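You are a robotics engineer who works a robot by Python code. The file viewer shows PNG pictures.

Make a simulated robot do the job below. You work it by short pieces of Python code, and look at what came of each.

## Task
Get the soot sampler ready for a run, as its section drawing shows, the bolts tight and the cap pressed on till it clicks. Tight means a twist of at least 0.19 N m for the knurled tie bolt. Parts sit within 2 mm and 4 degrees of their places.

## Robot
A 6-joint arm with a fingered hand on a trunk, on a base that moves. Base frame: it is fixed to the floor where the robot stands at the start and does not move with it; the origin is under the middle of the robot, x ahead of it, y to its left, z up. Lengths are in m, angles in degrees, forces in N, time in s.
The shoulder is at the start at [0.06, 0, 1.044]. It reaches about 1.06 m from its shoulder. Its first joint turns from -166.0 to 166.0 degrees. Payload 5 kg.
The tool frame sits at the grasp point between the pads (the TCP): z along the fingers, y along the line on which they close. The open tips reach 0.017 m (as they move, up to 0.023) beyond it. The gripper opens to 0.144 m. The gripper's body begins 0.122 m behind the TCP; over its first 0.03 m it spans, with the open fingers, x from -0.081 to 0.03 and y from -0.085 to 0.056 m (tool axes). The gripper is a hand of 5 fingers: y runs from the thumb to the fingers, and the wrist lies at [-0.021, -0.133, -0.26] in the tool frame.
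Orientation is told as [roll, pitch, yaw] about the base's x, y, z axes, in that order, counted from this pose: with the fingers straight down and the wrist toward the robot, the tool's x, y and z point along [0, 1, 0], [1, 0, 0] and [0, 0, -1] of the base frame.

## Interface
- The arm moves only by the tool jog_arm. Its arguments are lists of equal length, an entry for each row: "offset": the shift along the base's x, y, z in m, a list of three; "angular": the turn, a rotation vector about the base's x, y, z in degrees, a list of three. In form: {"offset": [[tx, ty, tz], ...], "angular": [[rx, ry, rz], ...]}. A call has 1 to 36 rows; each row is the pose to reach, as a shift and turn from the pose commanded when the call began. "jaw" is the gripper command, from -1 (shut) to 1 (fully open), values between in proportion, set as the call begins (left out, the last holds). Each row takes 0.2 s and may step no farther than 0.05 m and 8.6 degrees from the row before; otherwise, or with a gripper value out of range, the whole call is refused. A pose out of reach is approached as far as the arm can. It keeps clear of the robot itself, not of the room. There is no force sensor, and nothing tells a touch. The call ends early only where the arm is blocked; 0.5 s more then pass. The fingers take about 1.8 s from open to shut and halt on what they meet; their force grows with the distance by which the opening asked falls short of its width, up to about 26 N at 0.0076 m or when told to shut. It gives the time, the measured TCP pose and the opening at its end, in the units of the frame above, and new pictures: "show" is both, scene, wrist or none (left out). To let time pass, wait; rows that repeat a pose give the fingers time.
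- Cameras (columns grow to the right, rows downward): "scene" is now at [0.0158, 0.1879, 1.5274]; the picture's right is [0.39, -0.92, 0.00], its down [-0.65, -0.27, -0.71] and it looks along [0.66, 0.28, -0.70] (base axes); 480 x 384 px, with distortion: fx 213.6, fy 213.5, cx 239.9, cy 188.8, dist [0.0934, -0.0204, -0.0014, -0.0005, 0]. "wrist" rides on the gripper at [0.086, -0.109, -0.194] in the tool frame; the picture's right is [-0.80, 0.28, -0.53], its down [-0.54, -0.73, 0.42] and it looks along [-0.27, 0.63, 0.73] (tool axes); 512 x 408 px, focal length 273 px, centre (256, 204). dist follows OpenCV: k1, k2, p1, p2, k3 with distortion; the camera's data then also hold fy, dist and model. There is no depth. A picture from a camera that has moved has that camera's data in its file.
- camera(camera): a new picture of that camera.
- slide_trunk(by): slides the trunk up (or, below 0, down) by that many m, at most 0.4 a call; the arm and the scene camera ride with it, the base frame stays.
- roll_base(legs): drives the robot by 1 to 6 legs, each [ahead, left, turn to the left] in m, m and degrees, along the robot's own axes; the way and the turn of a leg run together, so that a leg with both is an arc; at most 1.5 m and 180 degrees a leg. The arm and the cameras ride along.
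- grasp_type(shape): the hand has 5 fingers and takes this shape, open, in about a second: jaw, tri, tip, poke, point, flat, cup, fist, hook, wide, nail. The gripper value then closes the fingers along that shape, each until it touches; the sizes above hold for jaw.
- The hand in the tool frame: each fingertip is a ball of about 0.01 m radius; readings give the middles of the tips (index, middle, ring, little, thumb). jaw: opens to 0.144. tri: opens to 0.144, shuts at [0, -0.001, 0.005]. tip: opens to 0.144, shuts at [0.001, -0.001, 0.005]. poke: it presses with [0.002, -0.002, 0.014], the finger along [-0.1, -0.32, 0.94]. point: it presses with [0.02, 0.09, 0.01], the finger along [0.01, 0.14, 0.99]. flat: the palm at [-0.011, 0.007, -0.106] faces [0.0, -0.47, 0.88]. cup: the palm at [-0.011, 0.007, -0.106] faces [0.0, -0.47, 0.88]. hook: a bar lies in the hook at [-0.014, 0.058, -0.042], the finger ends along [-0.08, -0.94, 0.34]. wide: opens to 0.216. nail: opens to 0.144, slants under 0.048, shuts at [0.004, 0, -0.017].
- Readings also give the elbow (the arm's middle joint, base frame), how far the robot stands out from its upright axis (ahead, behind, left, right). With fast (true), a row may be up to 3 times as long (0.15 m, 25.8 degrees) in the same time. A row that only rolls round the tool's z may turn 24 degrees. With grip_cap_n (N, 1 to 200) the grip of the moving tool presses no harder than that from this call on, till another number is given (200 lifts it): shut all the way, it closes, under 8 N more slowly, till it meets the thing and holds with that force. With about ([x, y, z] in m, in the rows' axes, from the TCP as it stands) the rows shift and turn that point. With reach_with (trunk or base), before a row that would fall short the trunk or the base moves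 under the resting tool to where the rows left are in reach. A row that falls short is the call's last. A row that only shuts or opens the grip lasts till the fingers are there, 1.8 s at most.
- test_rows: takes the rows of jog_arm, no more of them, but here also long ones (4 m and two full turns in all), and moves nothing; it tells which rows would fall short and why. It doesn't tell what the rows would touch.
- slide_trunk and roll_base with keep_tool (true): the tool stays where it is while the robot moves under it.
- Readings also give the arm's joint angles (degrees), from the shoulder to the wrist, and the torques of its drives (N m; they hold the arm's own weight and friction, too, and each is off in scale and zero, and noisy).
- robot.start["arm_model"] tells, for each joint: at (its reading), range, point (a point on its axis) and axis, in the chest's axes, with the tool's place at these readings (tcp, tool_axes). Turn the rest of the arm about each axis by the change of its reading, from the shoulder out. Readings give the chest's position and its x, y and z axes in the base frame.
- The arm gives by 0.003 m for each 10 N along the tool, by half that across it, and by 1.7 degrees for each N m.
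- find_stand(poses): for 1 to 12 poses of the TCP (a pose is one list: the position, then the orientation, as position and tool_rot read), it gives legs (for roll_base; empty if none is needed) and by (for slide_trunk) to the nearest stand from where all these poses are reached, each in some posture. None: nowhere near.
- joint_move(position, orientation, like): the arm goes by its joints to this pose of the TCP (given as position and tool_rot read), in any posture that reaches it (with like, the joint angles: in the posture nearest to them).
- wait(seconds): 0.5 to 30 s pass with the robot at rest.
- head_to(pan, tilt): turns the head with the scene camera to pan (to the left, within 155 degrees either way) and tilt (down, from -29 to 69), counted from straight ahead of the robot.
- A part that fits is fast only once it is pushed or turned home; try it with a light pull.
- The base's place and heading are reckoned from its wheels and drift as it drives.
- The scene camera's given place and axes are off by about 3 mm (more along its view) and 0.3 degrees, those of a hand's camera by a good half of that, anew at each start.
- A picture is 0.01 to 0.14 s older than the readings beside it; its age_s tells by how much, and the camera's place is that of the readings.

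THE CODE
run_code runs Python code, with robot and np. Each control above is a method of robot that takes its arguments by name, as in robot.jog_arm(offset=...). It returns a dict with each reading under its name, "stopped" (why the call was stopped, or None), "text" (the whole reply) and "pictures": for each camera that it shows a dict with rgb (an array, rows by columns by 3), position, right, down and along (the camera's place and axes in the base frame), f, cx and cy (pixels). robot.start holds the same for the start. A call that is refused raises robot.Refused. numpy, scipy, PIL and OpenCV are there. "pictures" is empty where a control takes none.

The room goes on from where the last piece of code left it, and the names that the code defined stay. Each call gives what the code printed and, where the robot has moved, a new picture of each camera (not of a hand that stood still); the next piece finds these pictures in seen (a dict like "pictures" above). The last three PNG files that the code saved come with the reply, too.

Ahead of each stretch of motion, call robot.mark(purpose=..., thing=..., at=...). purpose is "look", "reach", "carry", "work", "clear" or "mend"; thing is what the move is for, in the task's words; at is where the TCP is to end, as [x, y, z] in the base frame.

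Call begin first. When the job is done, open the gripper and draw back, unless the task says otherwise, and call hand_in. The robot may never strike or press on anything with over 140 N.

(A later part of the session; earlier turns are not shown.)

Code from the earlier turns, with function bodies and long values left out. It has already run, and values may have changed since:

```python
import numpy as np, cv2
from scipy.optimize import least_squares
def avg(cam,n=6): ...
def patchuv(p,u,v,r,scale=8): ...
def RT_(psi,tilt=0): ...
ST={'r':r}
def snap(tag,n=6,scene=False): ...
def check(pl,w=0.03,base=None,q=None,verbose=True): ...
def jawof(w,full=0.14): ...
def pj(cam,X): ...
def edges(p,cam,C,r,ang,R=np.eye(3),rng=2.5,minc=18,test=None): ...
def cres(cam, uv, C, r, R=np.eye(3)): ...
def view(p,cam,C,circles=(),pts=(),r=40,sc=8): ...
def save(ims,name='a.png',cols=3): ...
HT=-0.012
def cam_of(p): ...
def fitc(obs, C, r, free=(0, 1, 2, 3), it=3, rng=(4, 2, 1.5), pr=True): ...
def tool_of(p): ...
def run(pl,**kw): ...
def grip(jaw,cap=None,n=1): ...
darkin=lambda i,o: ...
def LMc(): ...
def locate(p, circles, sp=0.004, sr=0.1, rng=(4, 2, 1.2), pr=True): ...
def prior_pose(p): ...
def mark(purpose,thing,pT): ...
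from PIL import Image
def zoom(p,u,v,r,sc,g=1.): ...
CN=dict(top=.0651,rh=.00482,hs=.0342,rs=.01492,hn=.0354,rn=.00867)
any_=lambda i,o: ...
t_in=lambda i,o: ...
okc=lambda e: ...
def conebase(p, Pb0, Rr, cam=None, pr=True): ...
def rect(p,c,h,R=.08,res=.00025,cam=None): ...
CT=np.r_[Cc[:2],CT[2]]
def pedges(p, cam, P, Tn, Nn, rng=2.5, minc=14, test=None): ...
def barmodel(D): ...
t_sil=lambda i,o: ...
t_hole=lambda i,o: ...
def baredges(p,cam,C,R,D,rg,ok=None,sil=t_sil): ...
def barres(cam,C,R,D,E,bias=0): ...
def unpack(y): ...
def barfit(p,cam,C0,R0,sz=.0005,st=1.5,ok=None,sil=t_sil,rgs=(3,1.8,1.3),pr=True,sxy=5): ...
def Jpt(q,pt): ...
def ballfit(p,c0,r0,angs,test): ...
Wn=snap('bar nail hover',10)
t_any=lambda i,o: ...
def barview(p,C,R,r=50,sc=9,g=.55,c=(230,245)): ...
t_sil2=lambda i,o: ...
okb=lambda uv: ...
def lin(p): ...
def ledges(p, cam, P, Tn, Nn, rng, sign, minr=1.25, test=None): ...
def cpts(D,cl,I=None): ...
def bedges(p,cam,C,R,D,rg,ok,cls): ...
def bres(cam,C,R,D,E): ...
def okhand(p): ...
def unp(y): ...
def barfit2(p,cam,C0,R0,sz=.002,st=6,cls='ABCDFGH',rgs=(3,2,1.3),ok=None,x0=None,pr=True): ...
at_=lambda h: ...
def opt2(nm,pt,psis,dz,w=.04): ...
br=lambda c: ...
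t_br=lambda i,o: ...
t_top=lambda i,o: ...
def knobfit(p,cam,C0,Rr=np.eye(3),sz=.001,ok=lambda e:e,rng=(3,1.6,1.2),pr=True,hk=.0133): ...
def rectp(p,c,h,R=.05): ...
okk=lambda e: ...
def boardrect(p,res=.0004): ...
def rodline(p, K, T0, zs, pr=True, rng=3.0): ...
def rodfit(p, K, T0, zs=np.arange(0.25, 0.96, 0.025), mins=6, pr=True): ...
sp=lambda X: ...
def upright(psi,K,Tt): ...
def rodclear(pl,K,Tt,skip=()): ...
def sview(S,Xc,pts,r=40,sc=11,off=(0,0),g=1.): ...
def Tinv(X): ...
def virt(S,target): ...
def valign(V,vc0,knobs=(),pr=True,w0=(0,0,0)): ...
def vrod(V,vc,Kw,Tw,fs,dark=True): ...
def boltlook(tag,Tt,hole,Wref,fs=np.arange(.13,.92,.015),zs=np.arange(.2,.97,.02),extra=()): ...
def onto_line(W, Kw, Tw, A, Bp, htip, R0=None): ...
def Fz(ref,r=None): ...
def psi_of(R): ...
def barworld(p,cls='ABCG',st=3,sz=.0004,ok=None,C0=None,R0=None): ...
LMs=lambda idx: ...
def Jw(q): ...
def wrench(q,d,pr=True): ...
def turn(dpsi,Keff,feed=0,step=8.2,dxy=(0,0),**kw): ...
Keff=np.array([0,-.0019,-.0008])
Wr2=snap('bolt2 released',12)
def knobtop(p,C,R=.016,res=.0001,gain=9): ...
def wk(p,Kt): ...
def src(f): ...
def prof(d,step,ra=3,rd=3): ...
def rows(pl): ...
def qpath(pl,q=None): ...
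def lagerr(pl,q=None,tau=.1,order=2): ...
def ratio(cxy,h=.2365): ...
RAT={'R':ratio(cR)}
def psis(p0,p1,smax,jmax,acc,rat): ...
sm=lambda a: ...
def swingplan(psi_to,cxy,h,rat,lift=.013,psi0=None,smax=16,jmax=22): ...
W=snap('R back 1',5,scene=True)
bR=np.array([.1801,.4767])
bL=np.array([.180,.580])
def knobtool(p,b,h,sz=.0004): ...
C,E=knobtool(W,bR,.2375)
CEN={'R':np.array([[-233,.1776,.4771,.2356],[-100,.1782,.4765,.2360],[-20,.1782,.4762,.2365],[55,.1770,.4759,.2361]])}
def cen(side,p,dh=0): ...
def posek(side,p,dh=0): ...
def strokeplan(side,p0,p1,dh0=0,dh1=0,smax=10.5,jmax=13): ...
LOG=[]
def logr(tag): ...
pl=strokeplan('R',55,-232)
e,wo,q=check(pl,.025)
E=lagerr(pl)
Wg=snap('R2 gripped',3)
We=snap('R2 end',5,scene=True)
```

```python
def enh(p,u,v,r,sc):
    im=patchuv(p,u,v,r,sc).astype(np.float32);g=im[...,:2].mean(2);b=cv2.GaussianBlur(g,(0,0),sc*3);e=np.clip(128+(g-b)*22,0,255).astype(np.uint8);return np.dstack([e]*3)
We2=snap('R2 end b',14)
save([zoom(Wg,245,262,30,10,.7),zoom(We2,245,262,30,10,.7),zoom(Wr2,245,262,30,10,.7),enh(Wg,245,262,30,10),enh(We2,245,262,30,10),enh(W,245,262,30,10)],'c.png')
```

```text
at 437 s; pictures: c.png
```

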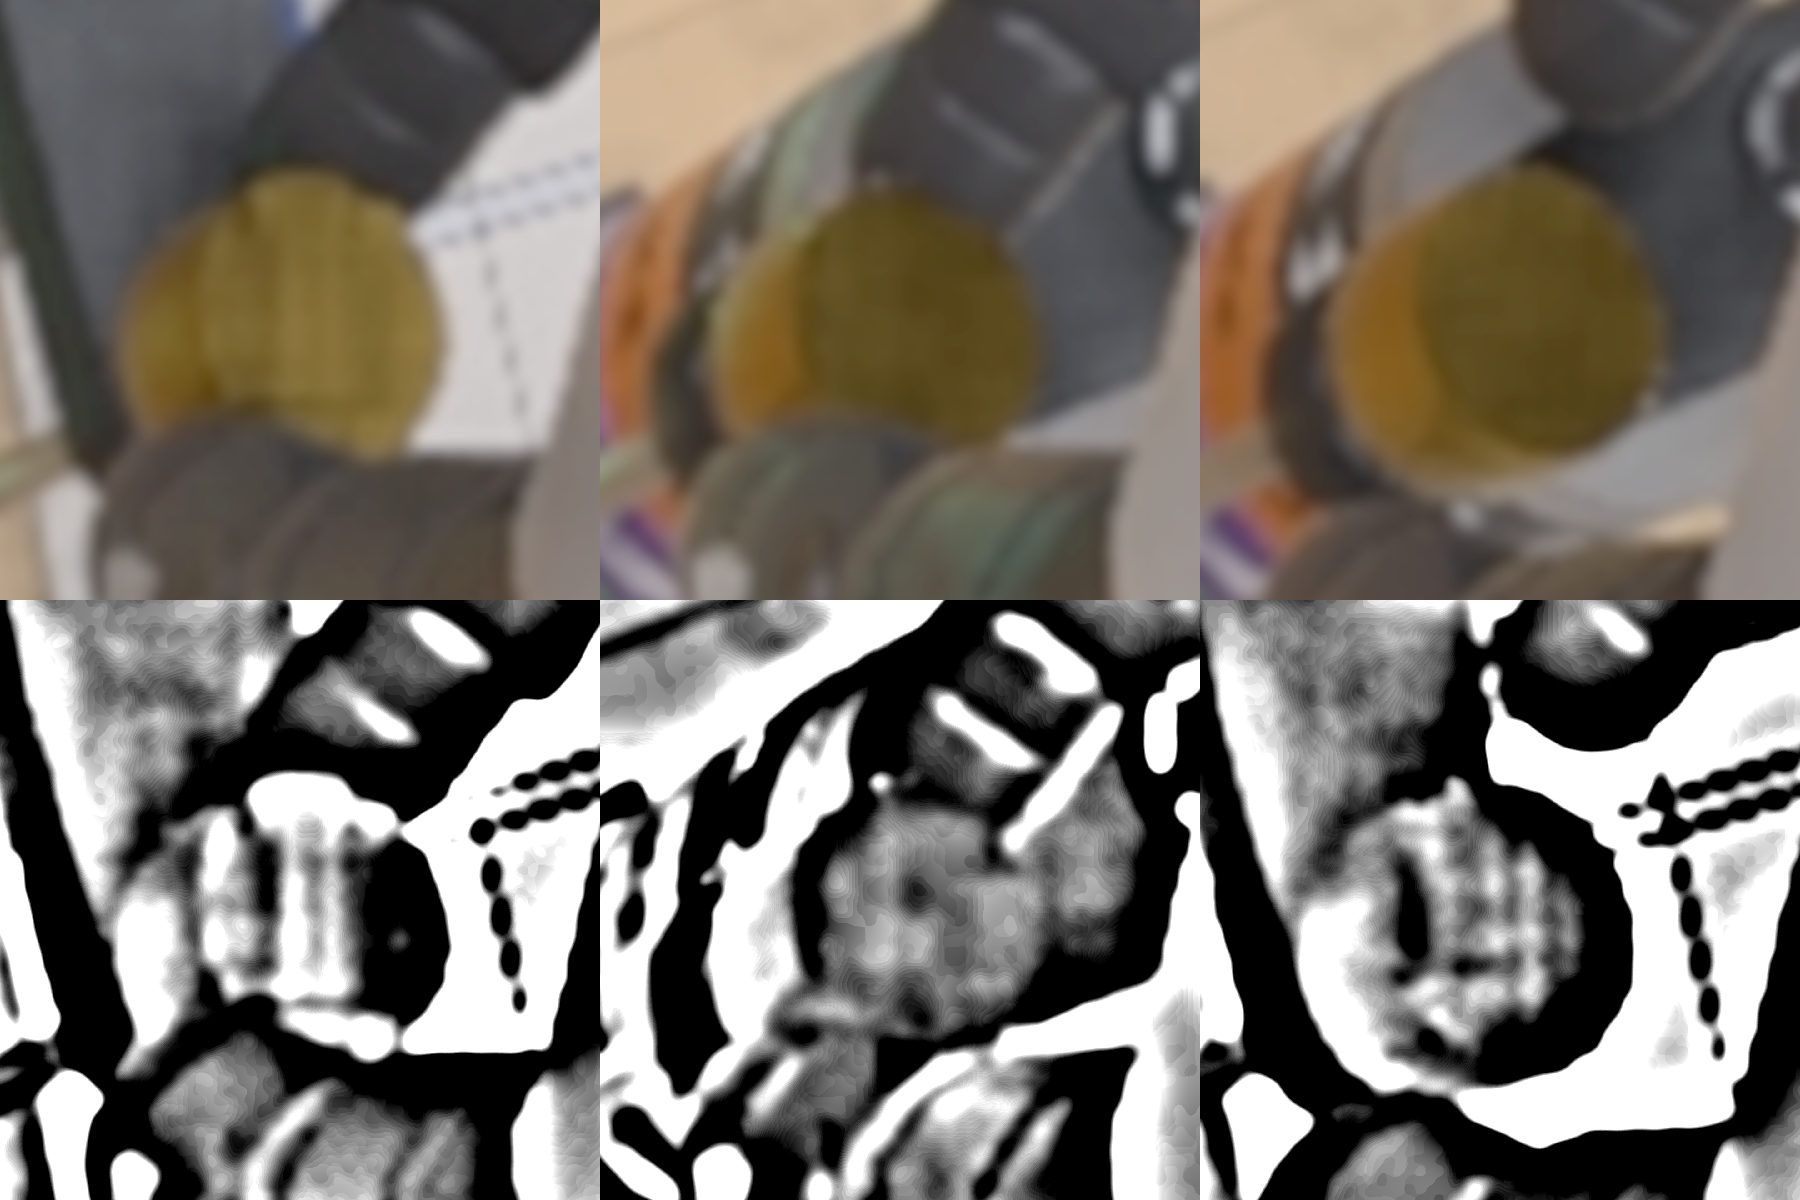

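```python
def relrot(pa,pb,mask=None):
    # rotation of the camera between two nearly equal views, from the far background
    g=lambda p:cv2.cvtColor(p['rgb'],cv2.COLOR_RGB2GRAY);a,b=g(pa),g(pb);m=np.full(a.shape,255,np.uint8)
    poly=np.array([[512,175],[345,118],[310,135],[215,240],[210,330],[300,360],[440,408],[512,408]]);cv2.fillPoly(m,[poly],0);m[:135,:245]=0
    f=cv2.goodFeaturesToTrack(a,400,.01,6,mask=m);f2,st,_=cv2.calcOpticalFlowPyrLK(a,b,f,None,winSize=(13,13));f,f2=f[st[:,0]>0,0],f2[st[:,0]>0,0]
    c=cam_of(pa);d=np.c_[(f-[256,204])/272.6,np.ones(len(f))]@c[1].T
    tt=np.where(d[:,2]<-.05,(HT-c[0][2])/np.minimum(d[:,2],-.05),3.);P=c[0]+d*tt[:,None];off=(P[:,0]<-.02)|(P[:,0]>.75)|(np.abs(P[:,1]-.45)>.6);tt[off]*=4;P=c[0]+d*tt[:,None]
    res=lambda x:(pj((c[0]+x[:3]*1e-3,cv2.Rodrigues(x[3:]*1e-3)[0]@c[1]),P)-f2).ravel()
    R_=least_squares(res,np.zeros(6),loss='cauchy',f_scale=.15);x=R_.x;Rr=cv2.Rodrigues(x[3:]*1e-3)[0];xt,Rt=tool_of(pa);dt=c[0]+x[:3]*1e-3+Rr@(xt-c[0])-xt
    print('rel: tcp moved mm',(dt*1e3).round(2),'turned deg',np.degrees(x[3:]*1e-3).round(3),len(f),'mad %.2f'%np.median(np.abs(R_.fun)));return x
mark('reach','right tie bolt knob',posek('R',55)[0])
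tg=np.array(ST['r']['joint torques']);grip(jawof(.035));logr('R2 released');Wo=snap('R2 released',5);wrench(ST['r']['joint angles'],tg-np.array(ST['r']['joint torques']));relrot(Wo,We2)
c=cen('R',55);pl=swingplan(55,c[:2],c[2]-.0008,RAT['R']);e,wo,q=check(pl,.034,verbose=False);assert e<.05 and min(wo.values())>.012
run(pl,fast=True);logr('R back 2');W2=snap('R back 2',8,scene=True)
for p in(W,W2):
    if p is W2: prior_pose(p);locate(p,LMc()+[(CT,CN['rh'],darkin,'all',.8)],sp=.002)
    knobtool(p,bR,.2375)
save([zoom(W,235,235,90,5),zoom(W2,235,235,90,5)],'d.png')
```

```text
grip None 438.9 0.039 [0.0008, 0.0278, 0.0057] [-0.0124, -0.0052, -0.0684] [0.0004, -0.0302, 0.0039]
R2 released w 0.039 index [ 0.8 27.8  5.7] thumb [  0.4 -30.2   3.9] tau [-0.45, -24.3, -0.51, -14.15, 1.06, 2.13, 0.05]
hand pushes N [-3.5  1.8 -1.9] twists N m [ 0.002 -0.004  0.031] J7 row [-0.053 -0.02   0.012 -0.366  0.478 -0.799] res [ 0.15 -0.3  -0.31  0.27  0.01 -0.01 -0.  ]
rel: tcp moved mm [ 0.25 -0.59  0.91] turned deg [-0.273  0.293 -0.127] 400 mad 0.13
stopped None t 444.0 at [0.1795 0.4763 0.2382] err mm [ 1.4 -1.2  2.1] deg [-0.32 -0.03 -0.18] w 0.0386 q [31.6, 0.4, 0.0, 110.0, 14.9, 84.0, -123.5]
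R back 2 w 0.0386 index [ 0.8 27.8  5.7] thumb [  0.4 -30.2   3.9] tau [-0.34, -17.29, -0.64, -16.44, 2.0, 1.35, 0.08]
R back 1 knob [179.26 476.3  237.45] d [-0.84 -0.4  -0.05] [(22, -0.01, 0.35), (6, -0.39, 0.33), (18, -0.28, 0.39)]
 in tool mm [ 2.07 -3.54 -1.01] centre of turn - knob [ 2.64  0.16 -0.2 ]
fix [ 0.68  0.86 -0.95  0.13 -4.8  -0.02] [(65, 0.17), (66, 0.1), (33, 0.17), (72, 0.11), (72, 0.09), (72, 0.11), (72, 0.11)]
R back 2 knob [178.81 476.3  237.43] d [-1.29 -0.4  -0.07] [(21, -0.08, 0.16), (11, -0.49, 0.29), (17, -0.68, 0.48)]
 in tool mm [ 1.41 -2.    0.4 ] centre of turn - knob [ 1.21 -0.72  1.21]
at 444 s; pictures: scene, wrist, d.png
```

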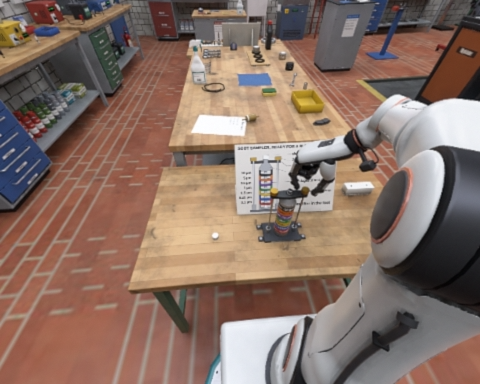

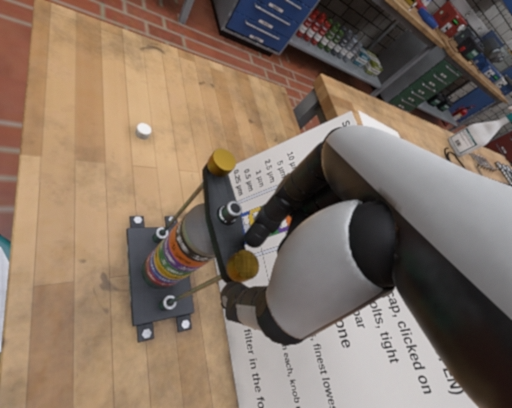

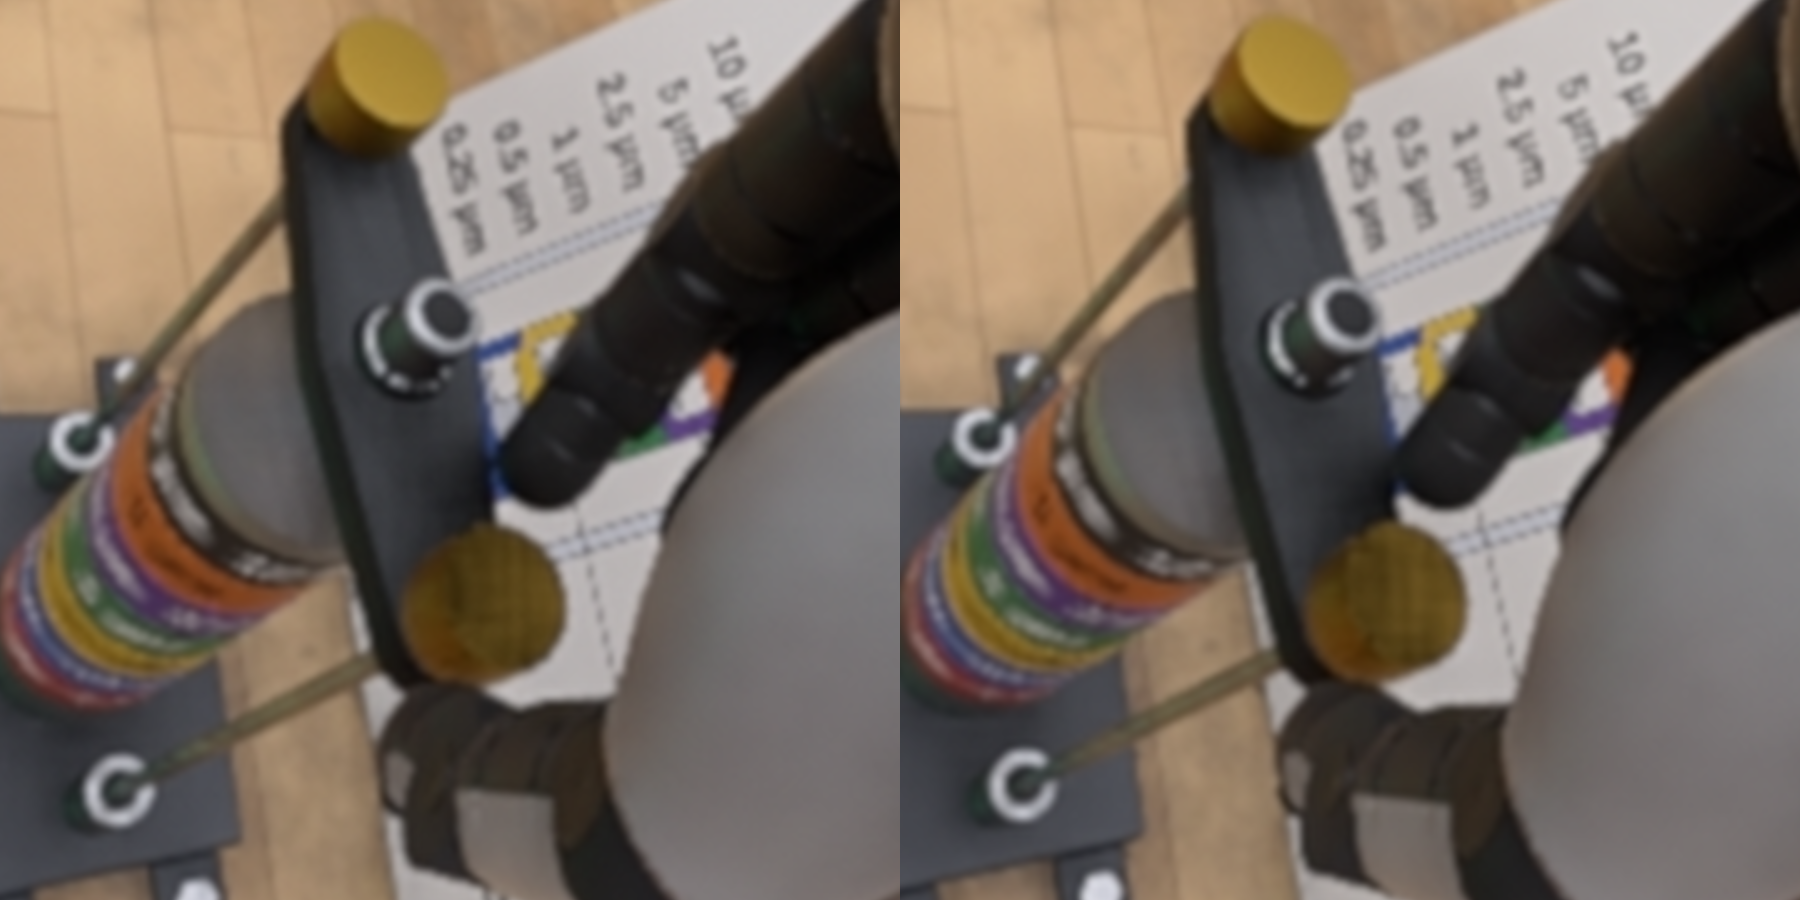

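```python
def neckloc(p):
    prior_pose(p);locate(p,LMc()+[(CT,CN['rh'],darkin,'all',.8)],sp=.002,pr=False)
def ecc(pa,pb,u,v,r,sc=4,mask=None):
    f=lambda p:patchuv(p,u,v,r,sc).astype(np.float32).mean(2);a,b=f(pa),f(pb);M=np.eye(2,3,dtype=np.float32)
    cc,M=cv2.findTransformECC(a,b,M,cv2.MOTION_TRANSLATION,(3,60,1e-6),mask,3);return M[:,2]/sc,cc
def kdrop(p,b,h0):
    # knob height with its axis held at b, from the far arc of the top
    cam=cam_of(p);h=h0;r_=.0126
    for rg in(3,1.6,1.2):
        C=np.r_[b,h];d=cam[0]-C;a0=np.arctan2(d[1],d[0]);e=edges(p,cam,C,r_,a0+np.radians(np.arange(130,231,2.)),rng=rg,minc=10,test=t_br);e=e[e[:,1]<275] if len(e) else e
        R_=least_squares(lambda y:cres(cam,e,np.r_[b,y[0]*1e-3],r_),[h*1e3],loss='cauchy',f_scale=.25);h=R_.x[0]*1e-3
    return h,len(e),float(np.median(np.abs(R_.fun)))
def neckerr(p):
    C,r_,E=fitc([(p,'all',darkin)],CT,CN['rh'],free=(0,1,3),pr=False);return (C-CT)[:2]
def gauge(p,side,h0):
    ne=neckerr(p);out=[]
    for s,b,h in(('R',np.array([.1793,.4764]),h0 if side=='R' else KH['R']),('L',np.array([.1798,.5803]),h0 if side=='L' else KH['L'])):
        try: h,n,m=kdrop(p,b+ne,h);out.append('%s %.2f (%d, %.2f)'%(s,h*1e3,n,m));res=h if s==side else locals().get('res')
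        except Exception as ex: out.append(s+' -')
    print(p['tag'],'neck off',(ne*1e3).round(2),*out);return res
KH={'R':.2370,'L':.2382}
for p in(W,W2): gauge(p,'R',.237)
for nm,(u,v,r) in dict(neck=(231,211,13),left=(221,163,17),right=(251,267,11),bar=(208,215,9),boss=(169,303,11)).items(): print(nm,ecc(W,W2,u,v,r))
```

```text
R back 1 neck off [ 0.08 -0.  ] R 237.33 (51, 0.12) L 237.00 (51, 0.13)
R back 2 neck off [0.09 0.  ] R 236.66 (51, 0.12) L 237.23 (51, 0.12)
neck (array([ 0.7198, -0.3366], dtype=float32), 0.9695894419599987)
left (array([ 0.6023, -0.3061], dtype=float32), 0.9846568819552053)
right (array([ 0.2514, -0.6943], dtype=float32), 0.9965827018198264)
bar (array([0.9363, 0.6271], dtype=float32), 0.990980404648821)
boss (array([ 0.8658, -1.1312], dtype=float32), 0.9819527838346082)
at 444 s; pictures: none, as the robot has not moved
```

```python
import io,contextlib
def quiet(f,*a,**k):
    with contextlib.redirect_stdout(io.StringIO()): return f(*a,**k)
def go(pl,w,**kw):
    e,wo,q=check(pl,w,verbose=False);assert e<.05 and min(wo.values())>.012 and len(pl[1])<=36,(e,wo,len(pl[1]))
    r=quiet(run,pl,**kw);assert r['stopped'] is None,r['stopped'];return r
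NAME={'R':'right tie bolt','L':'left tie bolt'}
def stroke(side,p0,p1,dh,cap=14,**kw):
    mark('work',NAME[side],posek(side,p1,dh)[0]);t0=ST['r']['clock']
    r=go((ST['cmd'],[posek(side,p0,dh)]*2),.03,jaw=-1,grip_cap_n=cap);w0=r['grip_width'];t1=r['clock'];assert .016<w0<.027,w0
    r=go(strokeplan(side,p0,p1,dh,dh,**kw),.025,fast=True);f=np.array(r['fingertips'])*1e3;tg=np.array(r['joint torques']);t2=r['clock'];ST['Wg']=snap(side+' end',2)
    print(side,'stroke w',w0,r['grip_width'],'index',f[0],'thumb',f[4],'t %.1f %.1f'%(t1-t0,t2-t1));return tg
def release(side,p1,dh,tg,w=.034):
    t0=ST['r']['clock'];r=go((ST['cmd'],[posek(side,p1,dh+.0003)]*2),.03,jaw=jawof(w));y=wrench(r['joint angles'],tg-np.array(r['joint torques']),pr=False)
    print('  open',r['grip_width'],'t %.1f'%(r['clock']-t0),'force',y[:3].round(1),'twist %.3f'%y[5],'dJ7 %.2f'%(tg[6]-r['joint torques'][6]));assert r['grip_width']>.029;return y
def back(side,p1,p0,dh):
    mark('reach',NAME[side]+' knob',posek(side,p0,dh)[0]);c=cen(side,p0,dh);go(swingplan(p0,c[:2],c[2]-.0008,RAT[side],psi0=p1),.034,fast=True)
    p=snap(side+' back',6);neckloc(p);KH[side]=gauge(p,side,KH[side]-.0006);x,R=tool_of(p);print('  true tcp',(x*1e3).round(1),'clock',ST['r']['clock']);return p
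KH['R']=.23666
for dh in(-.0003,-.0006):
    tg=stroke('R',55,-236,dh);release('R',-236,dh,tg);Wn=back('R',-236,55,dh-.0003)
save([zoom(W2,235,235,90,5),zoom(Wn,235,235,90,5)],'a.png')
```

```text
R stroke w 0.0215 0.0205 index [ 1.2 18.   6.8] thumb [  1.  -22.7   4.5] t 1.5 7.2
  open 0.0357 t 1.7 force [ 0.3  1.  -1.8] twist 0.092 dJ7 -0.13
R back neck off [ 0.07 -0.  ] R 235.76 (51, 0.10) L 237.14 (51, 0.09)
  true tcp [181.2 476.7 236.8] clock 459.4
Traceback (most recent call last):
  File "code212", line 21, in <module>
    tg=stroke('R',55,-236,dh);release('R',-236,dh,tg);Wn=back('R',-236,55,dh-.0003)
  File "code212", line 10, in stroke
    r=go((ST['cmd'],[posek(side,p0,dh)]*2),.03,jaw=-1,grip_cap_n=cap);w0=r['grip_width'];t1=r['clock'];assert .016<w0<.027,w0
                                                                                                              ^^^^^^^^^^^^
AssertionError: 0.0095
at 462 s; pictures: scene, wrist
```

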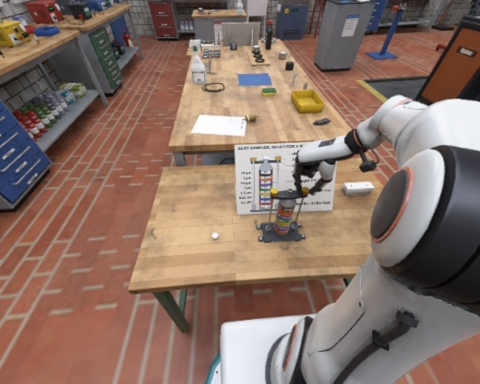

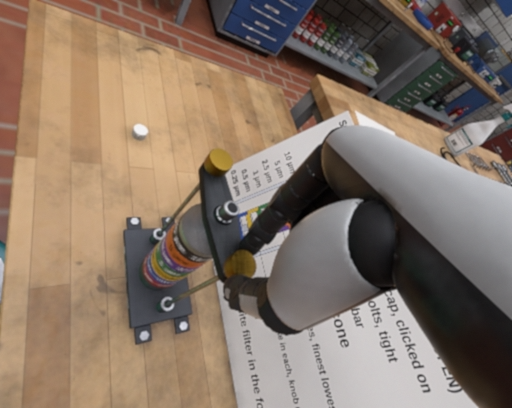

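```python
logr('odd grip');print(ST['r']['text'][:900])
Wq=snap('odd grip',6);relrot(Wn,Wq)
r0=Wn['read'];print(r0['joint torques'],r0['fingertips']);wrench(ST['r']['joint angles'],np.array(ST['r']['joint torques'])-np.array(r0['joint torques']))
save([zoom(Wn,245,255,60,7,.7),zoom(Wq,245,255,60,7,.7),zoom(Wg,245,255,60,7,.7)],'b.png')
```

```text
odd grip w 0.0095 index [ 1.  20.1  7.8] thumb [ -0.1 -22.4   4.9] tau [-0.05, -17.55, -0.59, -12.47, 0.68, 2.41, 0.29]
clock: 461.5
position: [0.503, 0.4381, 1.0292]
tool_rot: [-0.4, -0.4, 66.2]
grip_width: 0.0095
shape: tip
fingertips: [[0.001, 0.0201, 0.0078], [-0.012, -0.0049, -0.0778], [-0.0356, -0.009, -0.0884], [-0.0507, -0.0079, -0.0972], [-0.0001, -0.0224, 0.0049]]
joint angles: [31.8, 0.5, 0.0, 110.0, 15.7, 83.9, -123.8]
joint torques: [-0.05, -17.55, -0.59, -12.47, 0.68, 2.41, 0.29]
elbow: [0.0903, 0.4379, 1.3966]
joints allow a turn about the tool's z of: [60.0, -50.0]
trunk travel left (down, up): [-0.453, 0.137]
robot x, y, heading: [-0.0067, 0.4354, 12.7]
stands out: [0.589, 0.319, 0.319, 0.319]
chest position: [-0.0066, 0.4372, 1.0428]
chest axes: [[0.9754, 0.2203, -0.0012], [-0.2203, 0.9754, 0.0001], [0.0012, 0.0001, 1.0]]
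head pan, tilt: [-5.0, 44.9]
rel: tcp moved mm [2.39 0.16 0.86] turned deg [ 0.36  -0.341 -0.65 ] 398 mad 0.11
[0.09, -17.72, -0.67, -16.12, 2.02, 1.35, 0.09] [[0.0, 0.0278, 0.006], [-0.013, -0.0067, -0.0671], [-0.0351, -0.0108, -0.0793], [-0.0509, -0.0115, -0.0881], [-0.0005, -0.0282, 0.0042]]
hand pushes N [-7.7  1.2 -1.6] twists N m [-0.008 -0.002  0.123] J7 row [-0.035  0.045  0.013  0.359  0.491 -0.794] res [-0.32 -0.65  0.08  0.34 -0.   -0.01  0.  ]
at 462 s; pictures: none, as the robot has not moved
```

```python
save([zoom(Wn,245,255,42,7,.6),zoom(Wq,245,255,42,7,.6),zoom(Wg,245,255,42,7,.6)],'odd1.png')
neckloc(Wq);knobtool(Wq,bR,.2358);knobtool(Wn,bR,.2358);print(tool_of(Wq)[0]);gauge(Wq,'R',.2358)
S=avg('scene',4);Image.fromarray(zoom(S,305,185,40,12,.8)).save('odd2.png')
```

```text
odd grip knob [179.55 476.63 235.72] d [-0.55 -0.07 -0.08] [(24, -0.08, 0.26), (14, -0.41, 0.34), (18, -0.52, 0.53)]
 in tool mm [ 3.26 -2.52  1.77] centre of turn - knob [ 2.99 -1.4   2.6 ]
R back knob [179.3  476.49 235.75] d [-0.8  -0.21 -0.05] [(21, -0.02, 0.13), (8, -0.24, 0.44), (15, -0.64, 0.44)]
 in tool mm [ 1.46 -1.32  1.04] centre of turn - knob [ 0.86 -1.31  1.85]
[0.1836 0.4768 0.2375]
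odd grip neck off [0.06 0.01] R 235.94 (51, 0.18) L 237.11 (51, 0.10)
at 462 s; pictures: odd1.png, odd2.png
```

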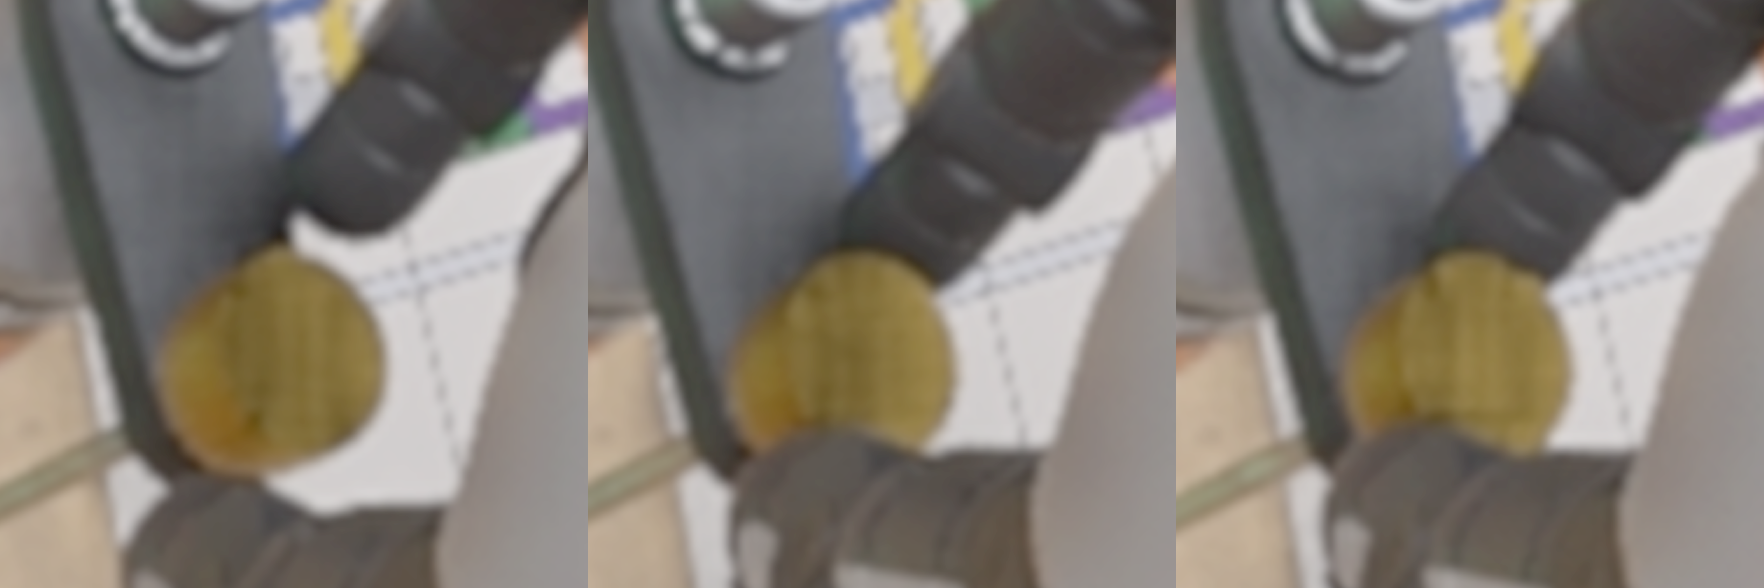

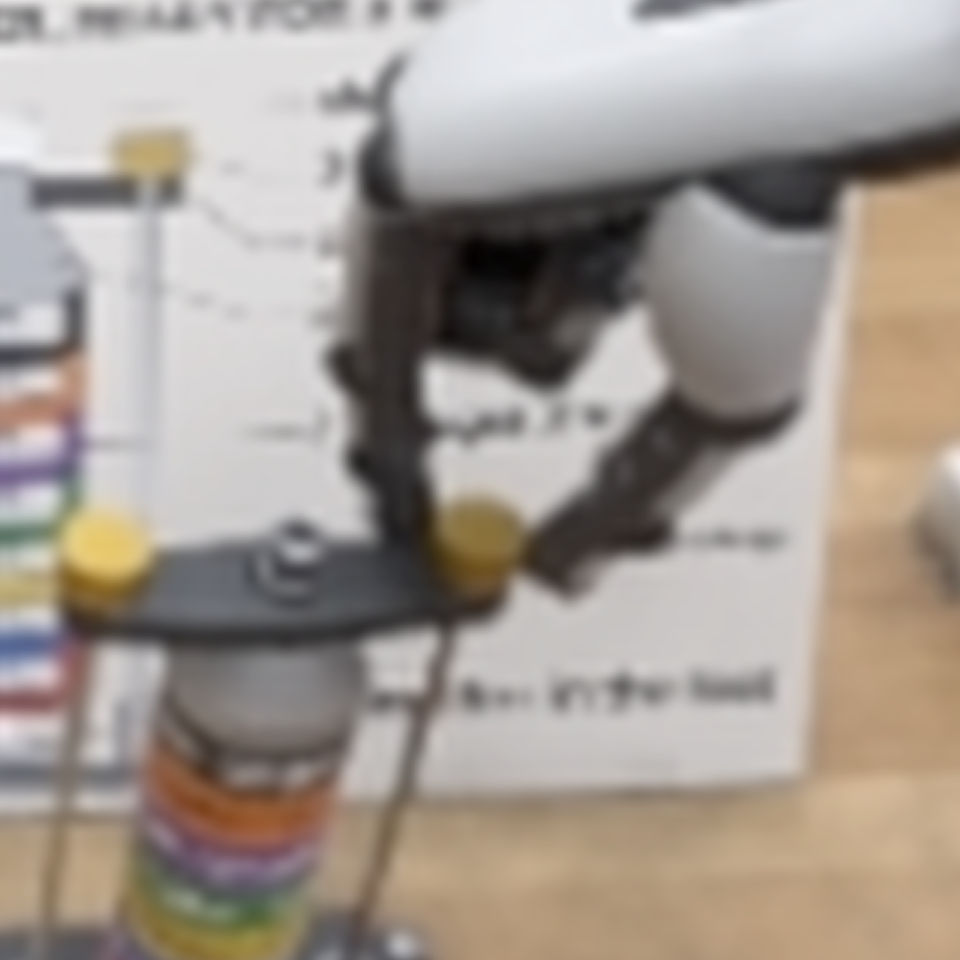

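```python
mark('mend','right tie bolt knob',posek('R',55,0)[0])
r=go((ST['cmd'],[posek('R',55,0)]*2),.03,jaw=jawof(.034));logr('reopened')
tg=stroke('R',55,-236,0);release('R',-236,0,tg);Wn=back('R',-236,55,0)
save([zoom(W2,235,235,90,5),zoom(Wn,235,235,90,5)],'s1.png')
```

```text
reopened w 0.0346 index [ 0.9 27.5  6.1] thumb [  0.3 -29.4   5. ] tau [-0.36, -17.51, -0.84, -15.97, 2.08, 1.27, 0.05]
R stroke w 0.0206 0.0198 index [ 2.5 19.   5.6] thumb [  1.2 -21.9   4.8] t 1.7 7.3
  open 0.0357 t 1.7 force [-3.2  1.5  0.5] twist -0.095 dJ7 0.23
R back neck off [0.07 0.02] R 234.93 (51, 0.05) L 237.12 (51, 0.16)
  true tcp [180.5 477.  237.6] clock 479.0
at 479 s; pictures: scene, wrist, s1.png
```

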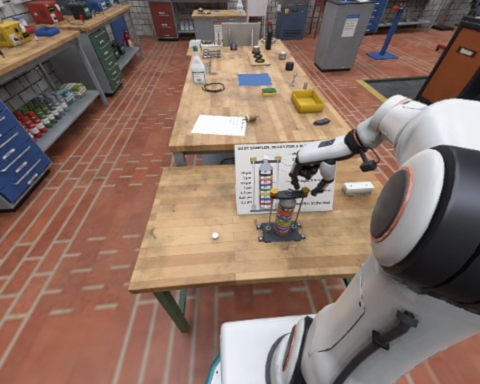

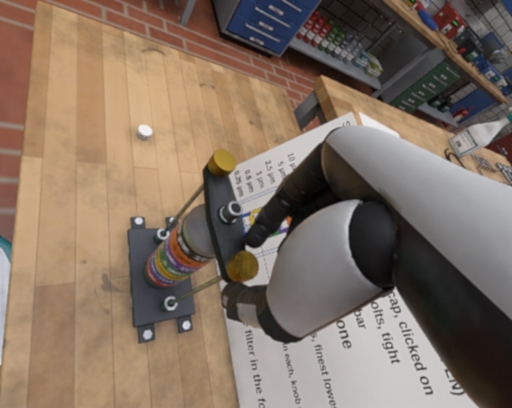

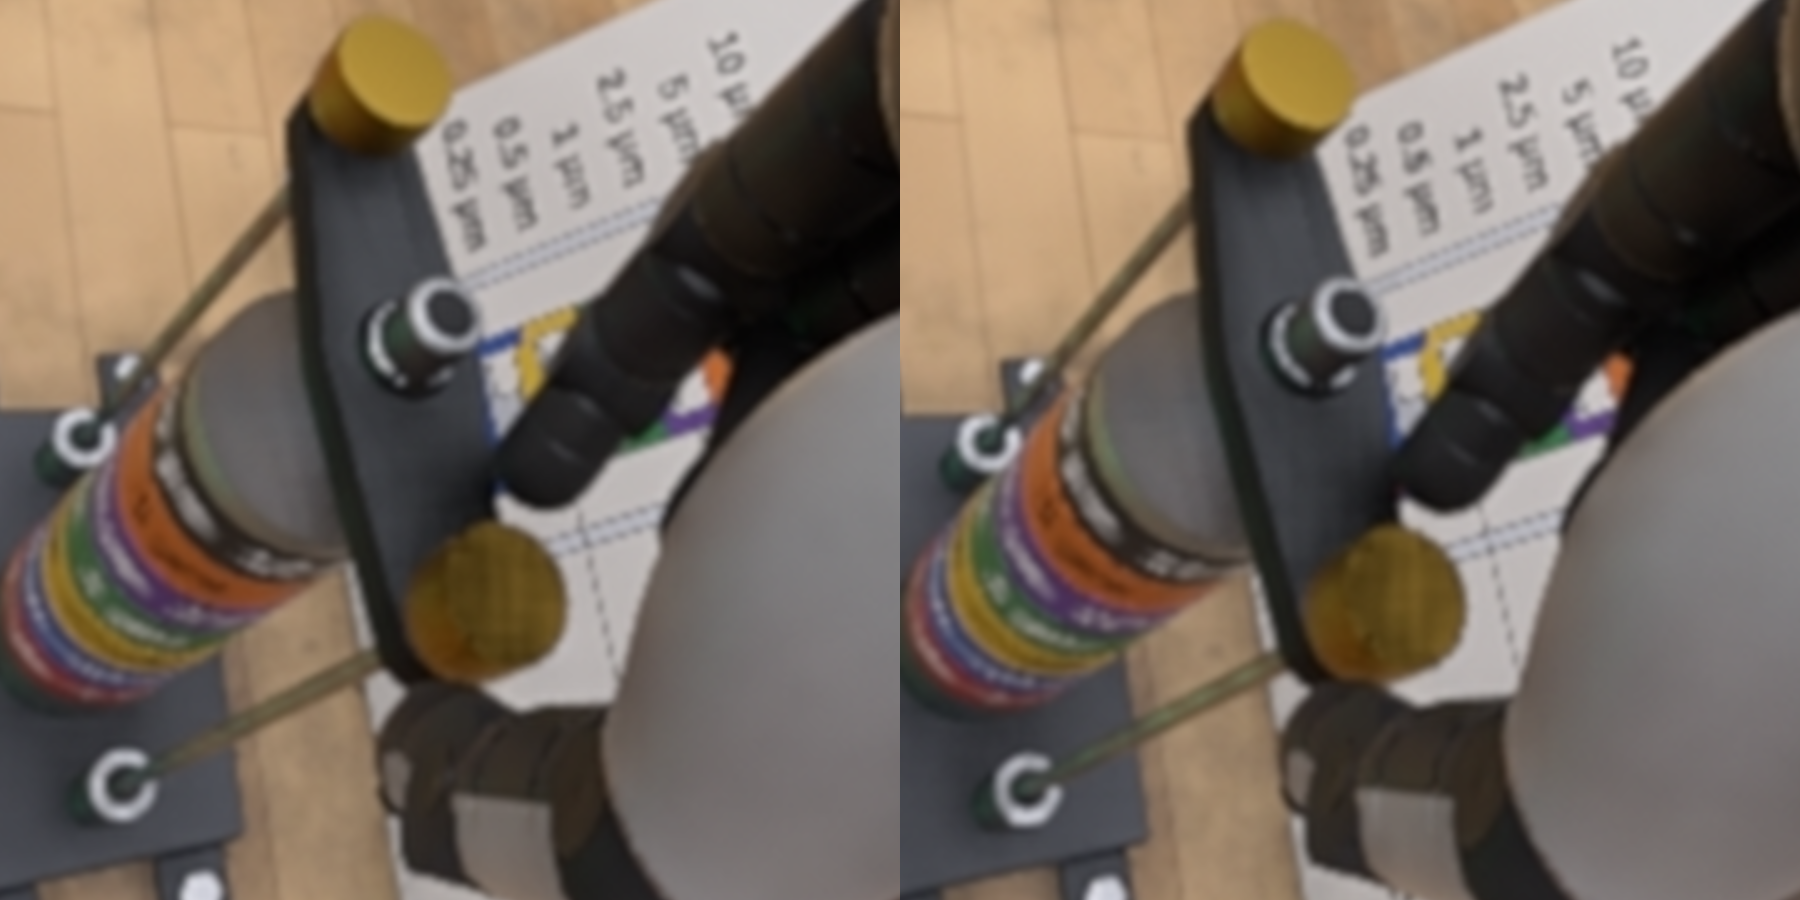

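```python
tg=stroke('R',55,-236,0);release('R',-236,0,tg);Wn=back('R',-236,55,0)
save([zoom(W2,235,245,60,7,.7),zoom(Wn,235,245,60,7,.7)],'s2.png')
```

```text
R stroke w 0.0218 0.0212 index [ 0.9 17.4  5.3] thumb [ -0.2 -22.7   4.3] t 1.7 7.8
  open 0.0345 t 1.7 force [-2.5  2.4 -0.1] twist -0.141 dJ7 0.21
R back neck off [0.06 0.03] R 234.07 (51, 0.09) L 237.00 (51, 0.14)
  true tcp [180.9 477.4 237.1] clock 495.4
at 495 s; pictures: scene, wrist, s2.png
```

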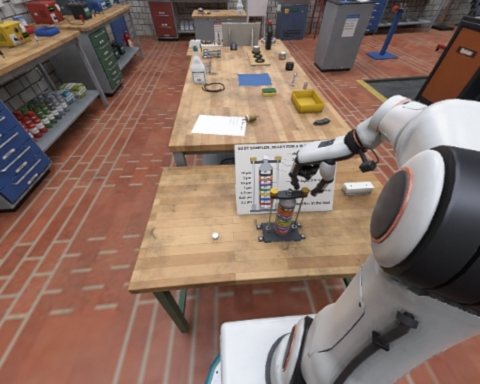

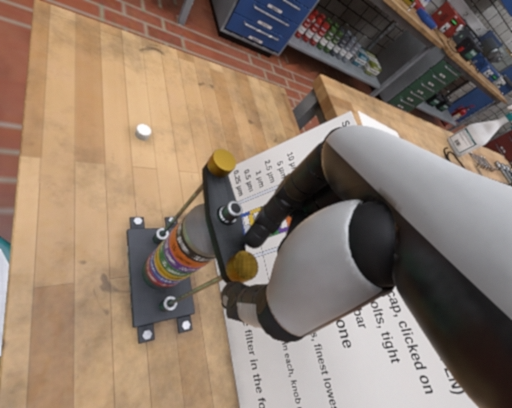

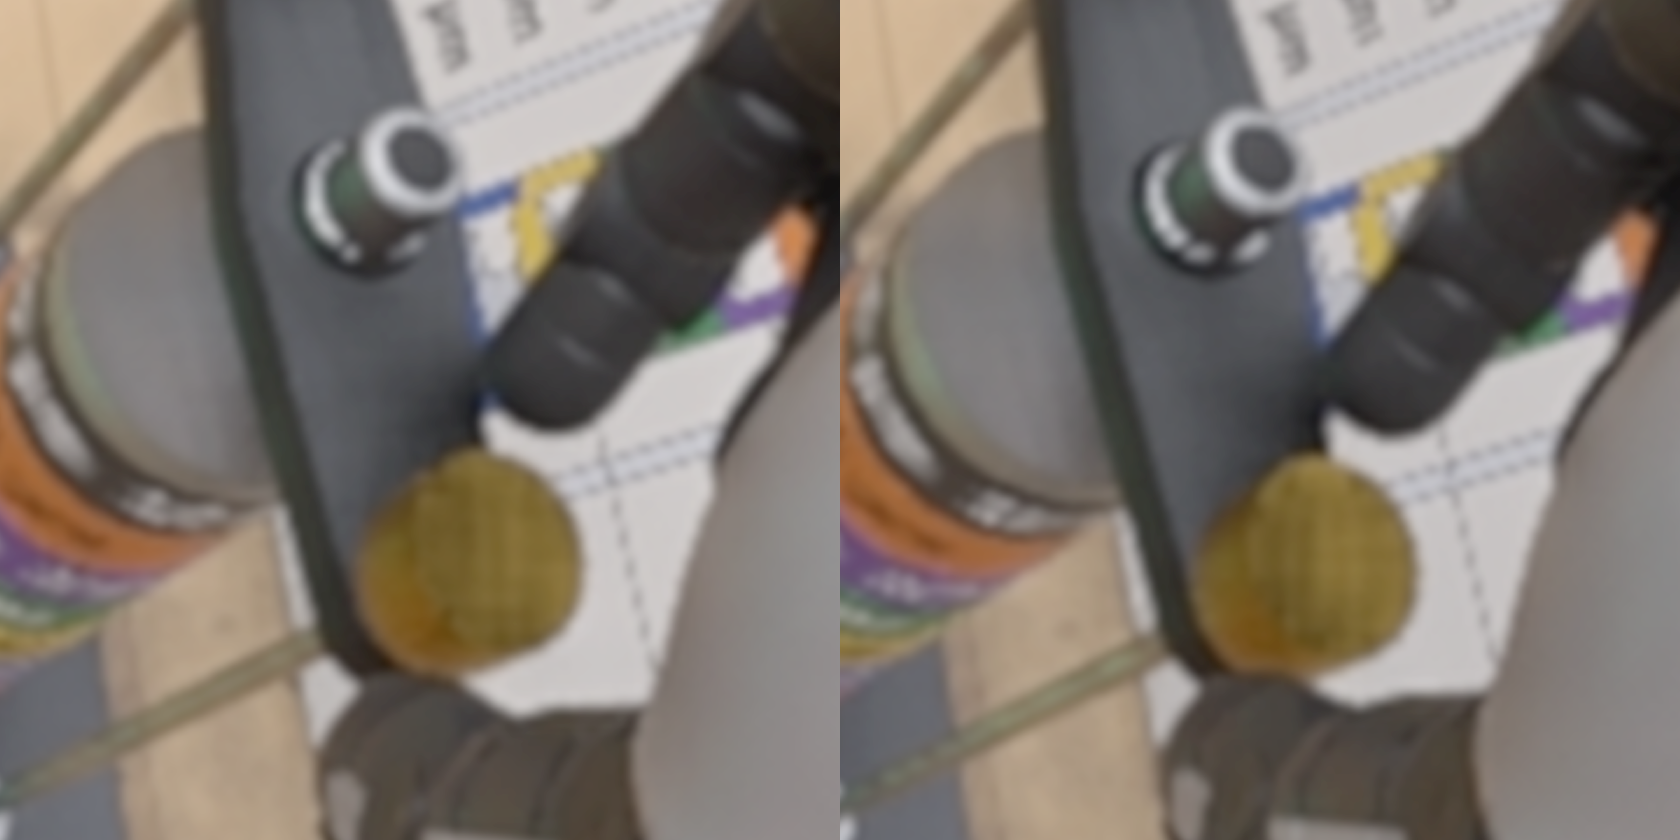

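```python
CEN['L']=CEN['R']+[0,.0005,.1039,0]
RAT['L']=ratio(CEN['L'][1,1:3]);print(RAT['L'][2][[2,3,4,5,60,61]].round(0),RAT['L'][0][[2,3,4,5,60,61]])
def transferplan(side,p1,p0,dh=0,top=.263):
    x,R=ST['cmd'];c0=x+R@Keff;c1=cen(side,p0,dh);P=psis(p1,p0,16,22,5,RAT[side]);n=len(P);L=[]
    for i,p in enumerate(P):
        up=min(sm((i+1)/5),sm((n-i-1)/5));f=sm((i-3)/(n-10));c=c0+(c1-c0)*f;c[2]+=(top-c[2])*up;Ri=RT_(p);L.append((c-Ri@Keff,Ri))
    return (x,R),L
tg=stroke('R',55,-236,0);release('R',-236,0,tg);WoR=snap('R run down',5)
pl=transferplan('L',-236,58,.0005);e,wo,q=check(pl,.034);Q=qpath(pl);print(Q[:,5].max())
assert Q[:,5].max()<162
mark('reach','left tie bolt knob',pl[1][-1][0]);go(pl,.034,fast=True)
WL=snap('L back',8,scene=True);neckloc(WL);print(WL['fix']*1e3);knobtool(WL,bL,.2377);print(tool_of(WL)[0]);KH['L']=gauge(WL,'L',.2377)
save([zoom(WL,235,275,90,6,.8)],'s3.png')
```

```text
[[  10.   18.    0.   89.  -23.  129.  172.]
 [   9.   18.    0.   89.  -25.  130.  169.]
 [   8.   19.    0.   87.  -29.  133.  164.]
 [   7.   20.    0.   86.  -33.  136.  158.]
 [  19.   -4.    0.  115.   18.   78. -116.]
 [  19.   -2.    0.  113.   16.   82. -121.]] [-230. -225. -220. -215.   60.   65.]
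R stroke w 0.0183 0.0189 index [ 1.7 17.5  5.7] thumb [ -0.1 -23.3   3.3] t 1.7 7.1
  open 0.0338 t 1.7 force [1.4 3.1 1.7] twist 0.001 dJ7 -0.10
rows 23 ikerr 0.00 maxdq 22 q_end [  19.   -5.    0.  116.   18.   77. -114.] elbow max 128 q6 min 44 q7 -114..162 {}
154.9323962645626
[ 2.5581 -0.9219 -2.5964  0.6233 -2.6845  0.9647]
L back knob [178.96 579.44 237.62] d [-1.04 -0.56 -0.08] [(20, -0.06, 0.16), (8, -0.54, 0.2), (18, -0.07, 0.25)]
 in tool mm [ 1.53 -2.44 -1.12] centre of turn - knob [ 1.58 -0.37 -0.32]
[0.1816 0.5807 0.2365]
L back neck off [0.04 0.02] R 234.07 (0, nan) L 236.24 (51, 0.14)
at 512 s; pictures: scene, wrist, s3.png
```

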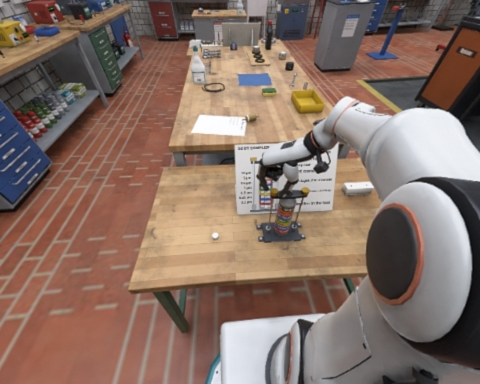

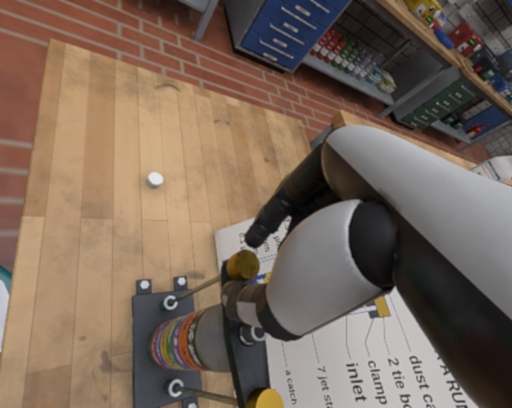

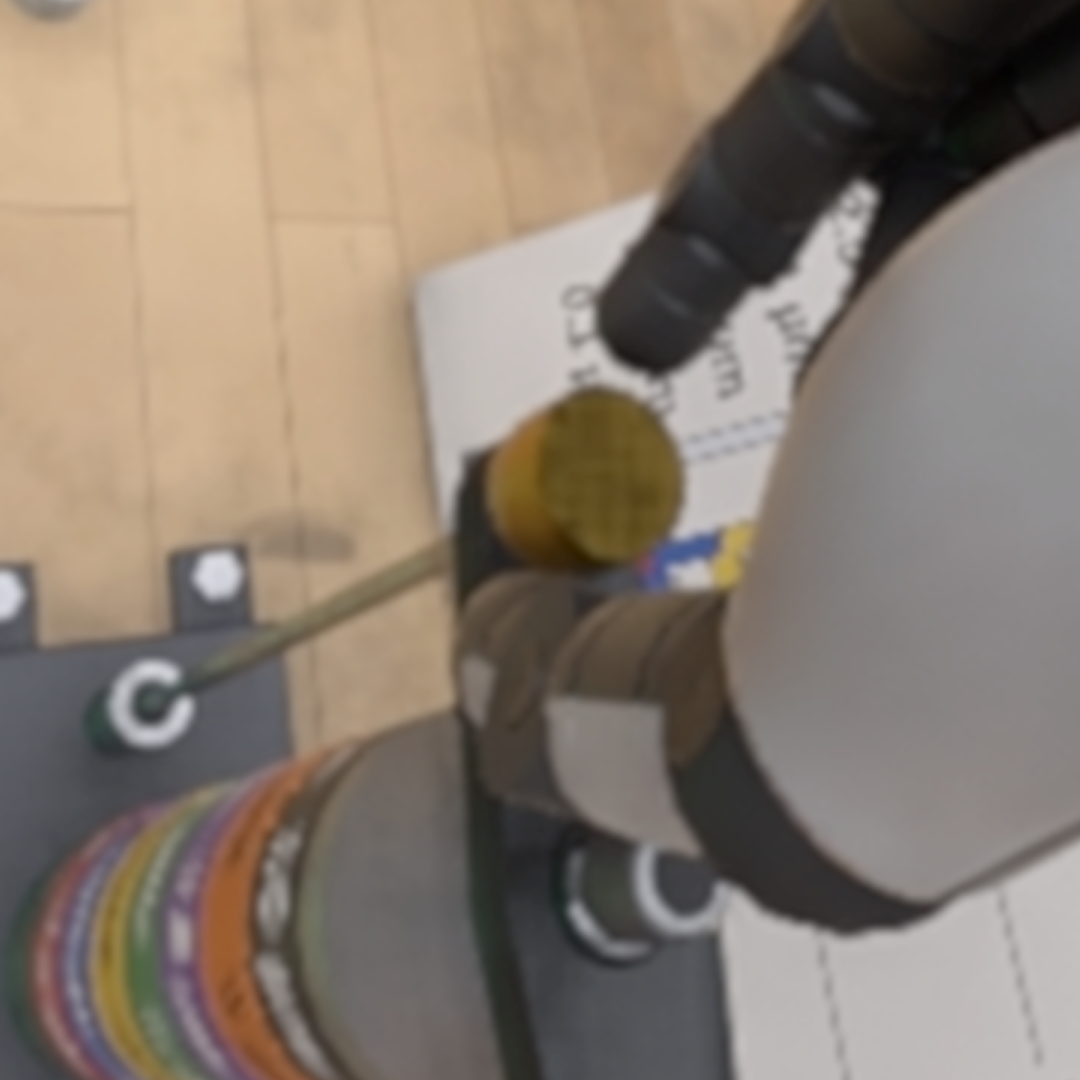

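```python
BAX={'R':np.array([.1793,.4764]),'L':np.array([.1791,.5799])}
def gauge(p,side,h0):
    h,n,m=kdrop(p,BAX[side],h0);print(p['tag'],'fix',(p['fix']*1e3).round(1),'knob top %.2f (%d, %.2f)'%(h*1e3,n,m));return h
KH['L']=gauge(WL,'L',.2374)
for i in range(2):
    tg=stroke('L',58,-223,.0005);release('L',-223,.0005,tg);Wn=back('L',-223,58,.0005);knobtool(Wn,BAX['L'],KH['L'])
save([zoom(WL,235,275,70,6,.8),zoom(Wn,235,275,70,6,.8)],'s4.png')
```

```text
L back fix [ 2.6 -0.9 -2.6  0.6 -2.7  1. ] knob top 237.32 (51, 0.09)
L stroke w 0.0187 0.0193 index [ 0.4 18.8  4.9] thumb [  0.6 -22.1   4.8] t 1.7 7.1
  open 0.0358 t 1.7 force [-2.6  1.7  1.5] twist -0.026 dJ7 0.12
L back fix [ 1.4 -1.4 -2.4  0.5  0.   1.2] knob top 236.66 (51, 0.07)
  true tcp [181.6 580.7 236.7] clock 527.5
L back knob [179.23 579.48 236.6 ] d [ 0.13 -0.42 -0.06] [(20, -0.05, 0.15), (5, -0.52, 0.31), (19, -0.05, 0.29)]
 in tool mm [ 1.35 -2.34  0.1 ] centre of turn - knob [ 1.37 -0.34  0.9 ]
L stroke w 0.0227 0.0235 index [ 0.4 17.9  5.7] thumb [  0.8 -23.2   3. ] t 1.7 7.0
  open 0.0372 t 1.7 force [ 0.8  1.9 -0.3] twist 0.034 dJ7 -0.12
L back fix [ 2.2 -2.1 -2.8  2.2 -2.5  1.5] knob top 235.79 (51, 0.14)
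  true tcp [181.2 580.9 236.5] clock 542.9
L back knob [179.34 579.34 235.71] d [ 0.24 -0.56 -0.08] [(21, -0.11, 0.27), (5, -0.59, 0.08), (18, -0.13, 0.3)]
 in tool mm [ 0.8  -2.29  0.78] centre of turn - knob [ 0.87 -0.09  1.58]
at 543 s; pictures: scene, wrist, s4.png
```

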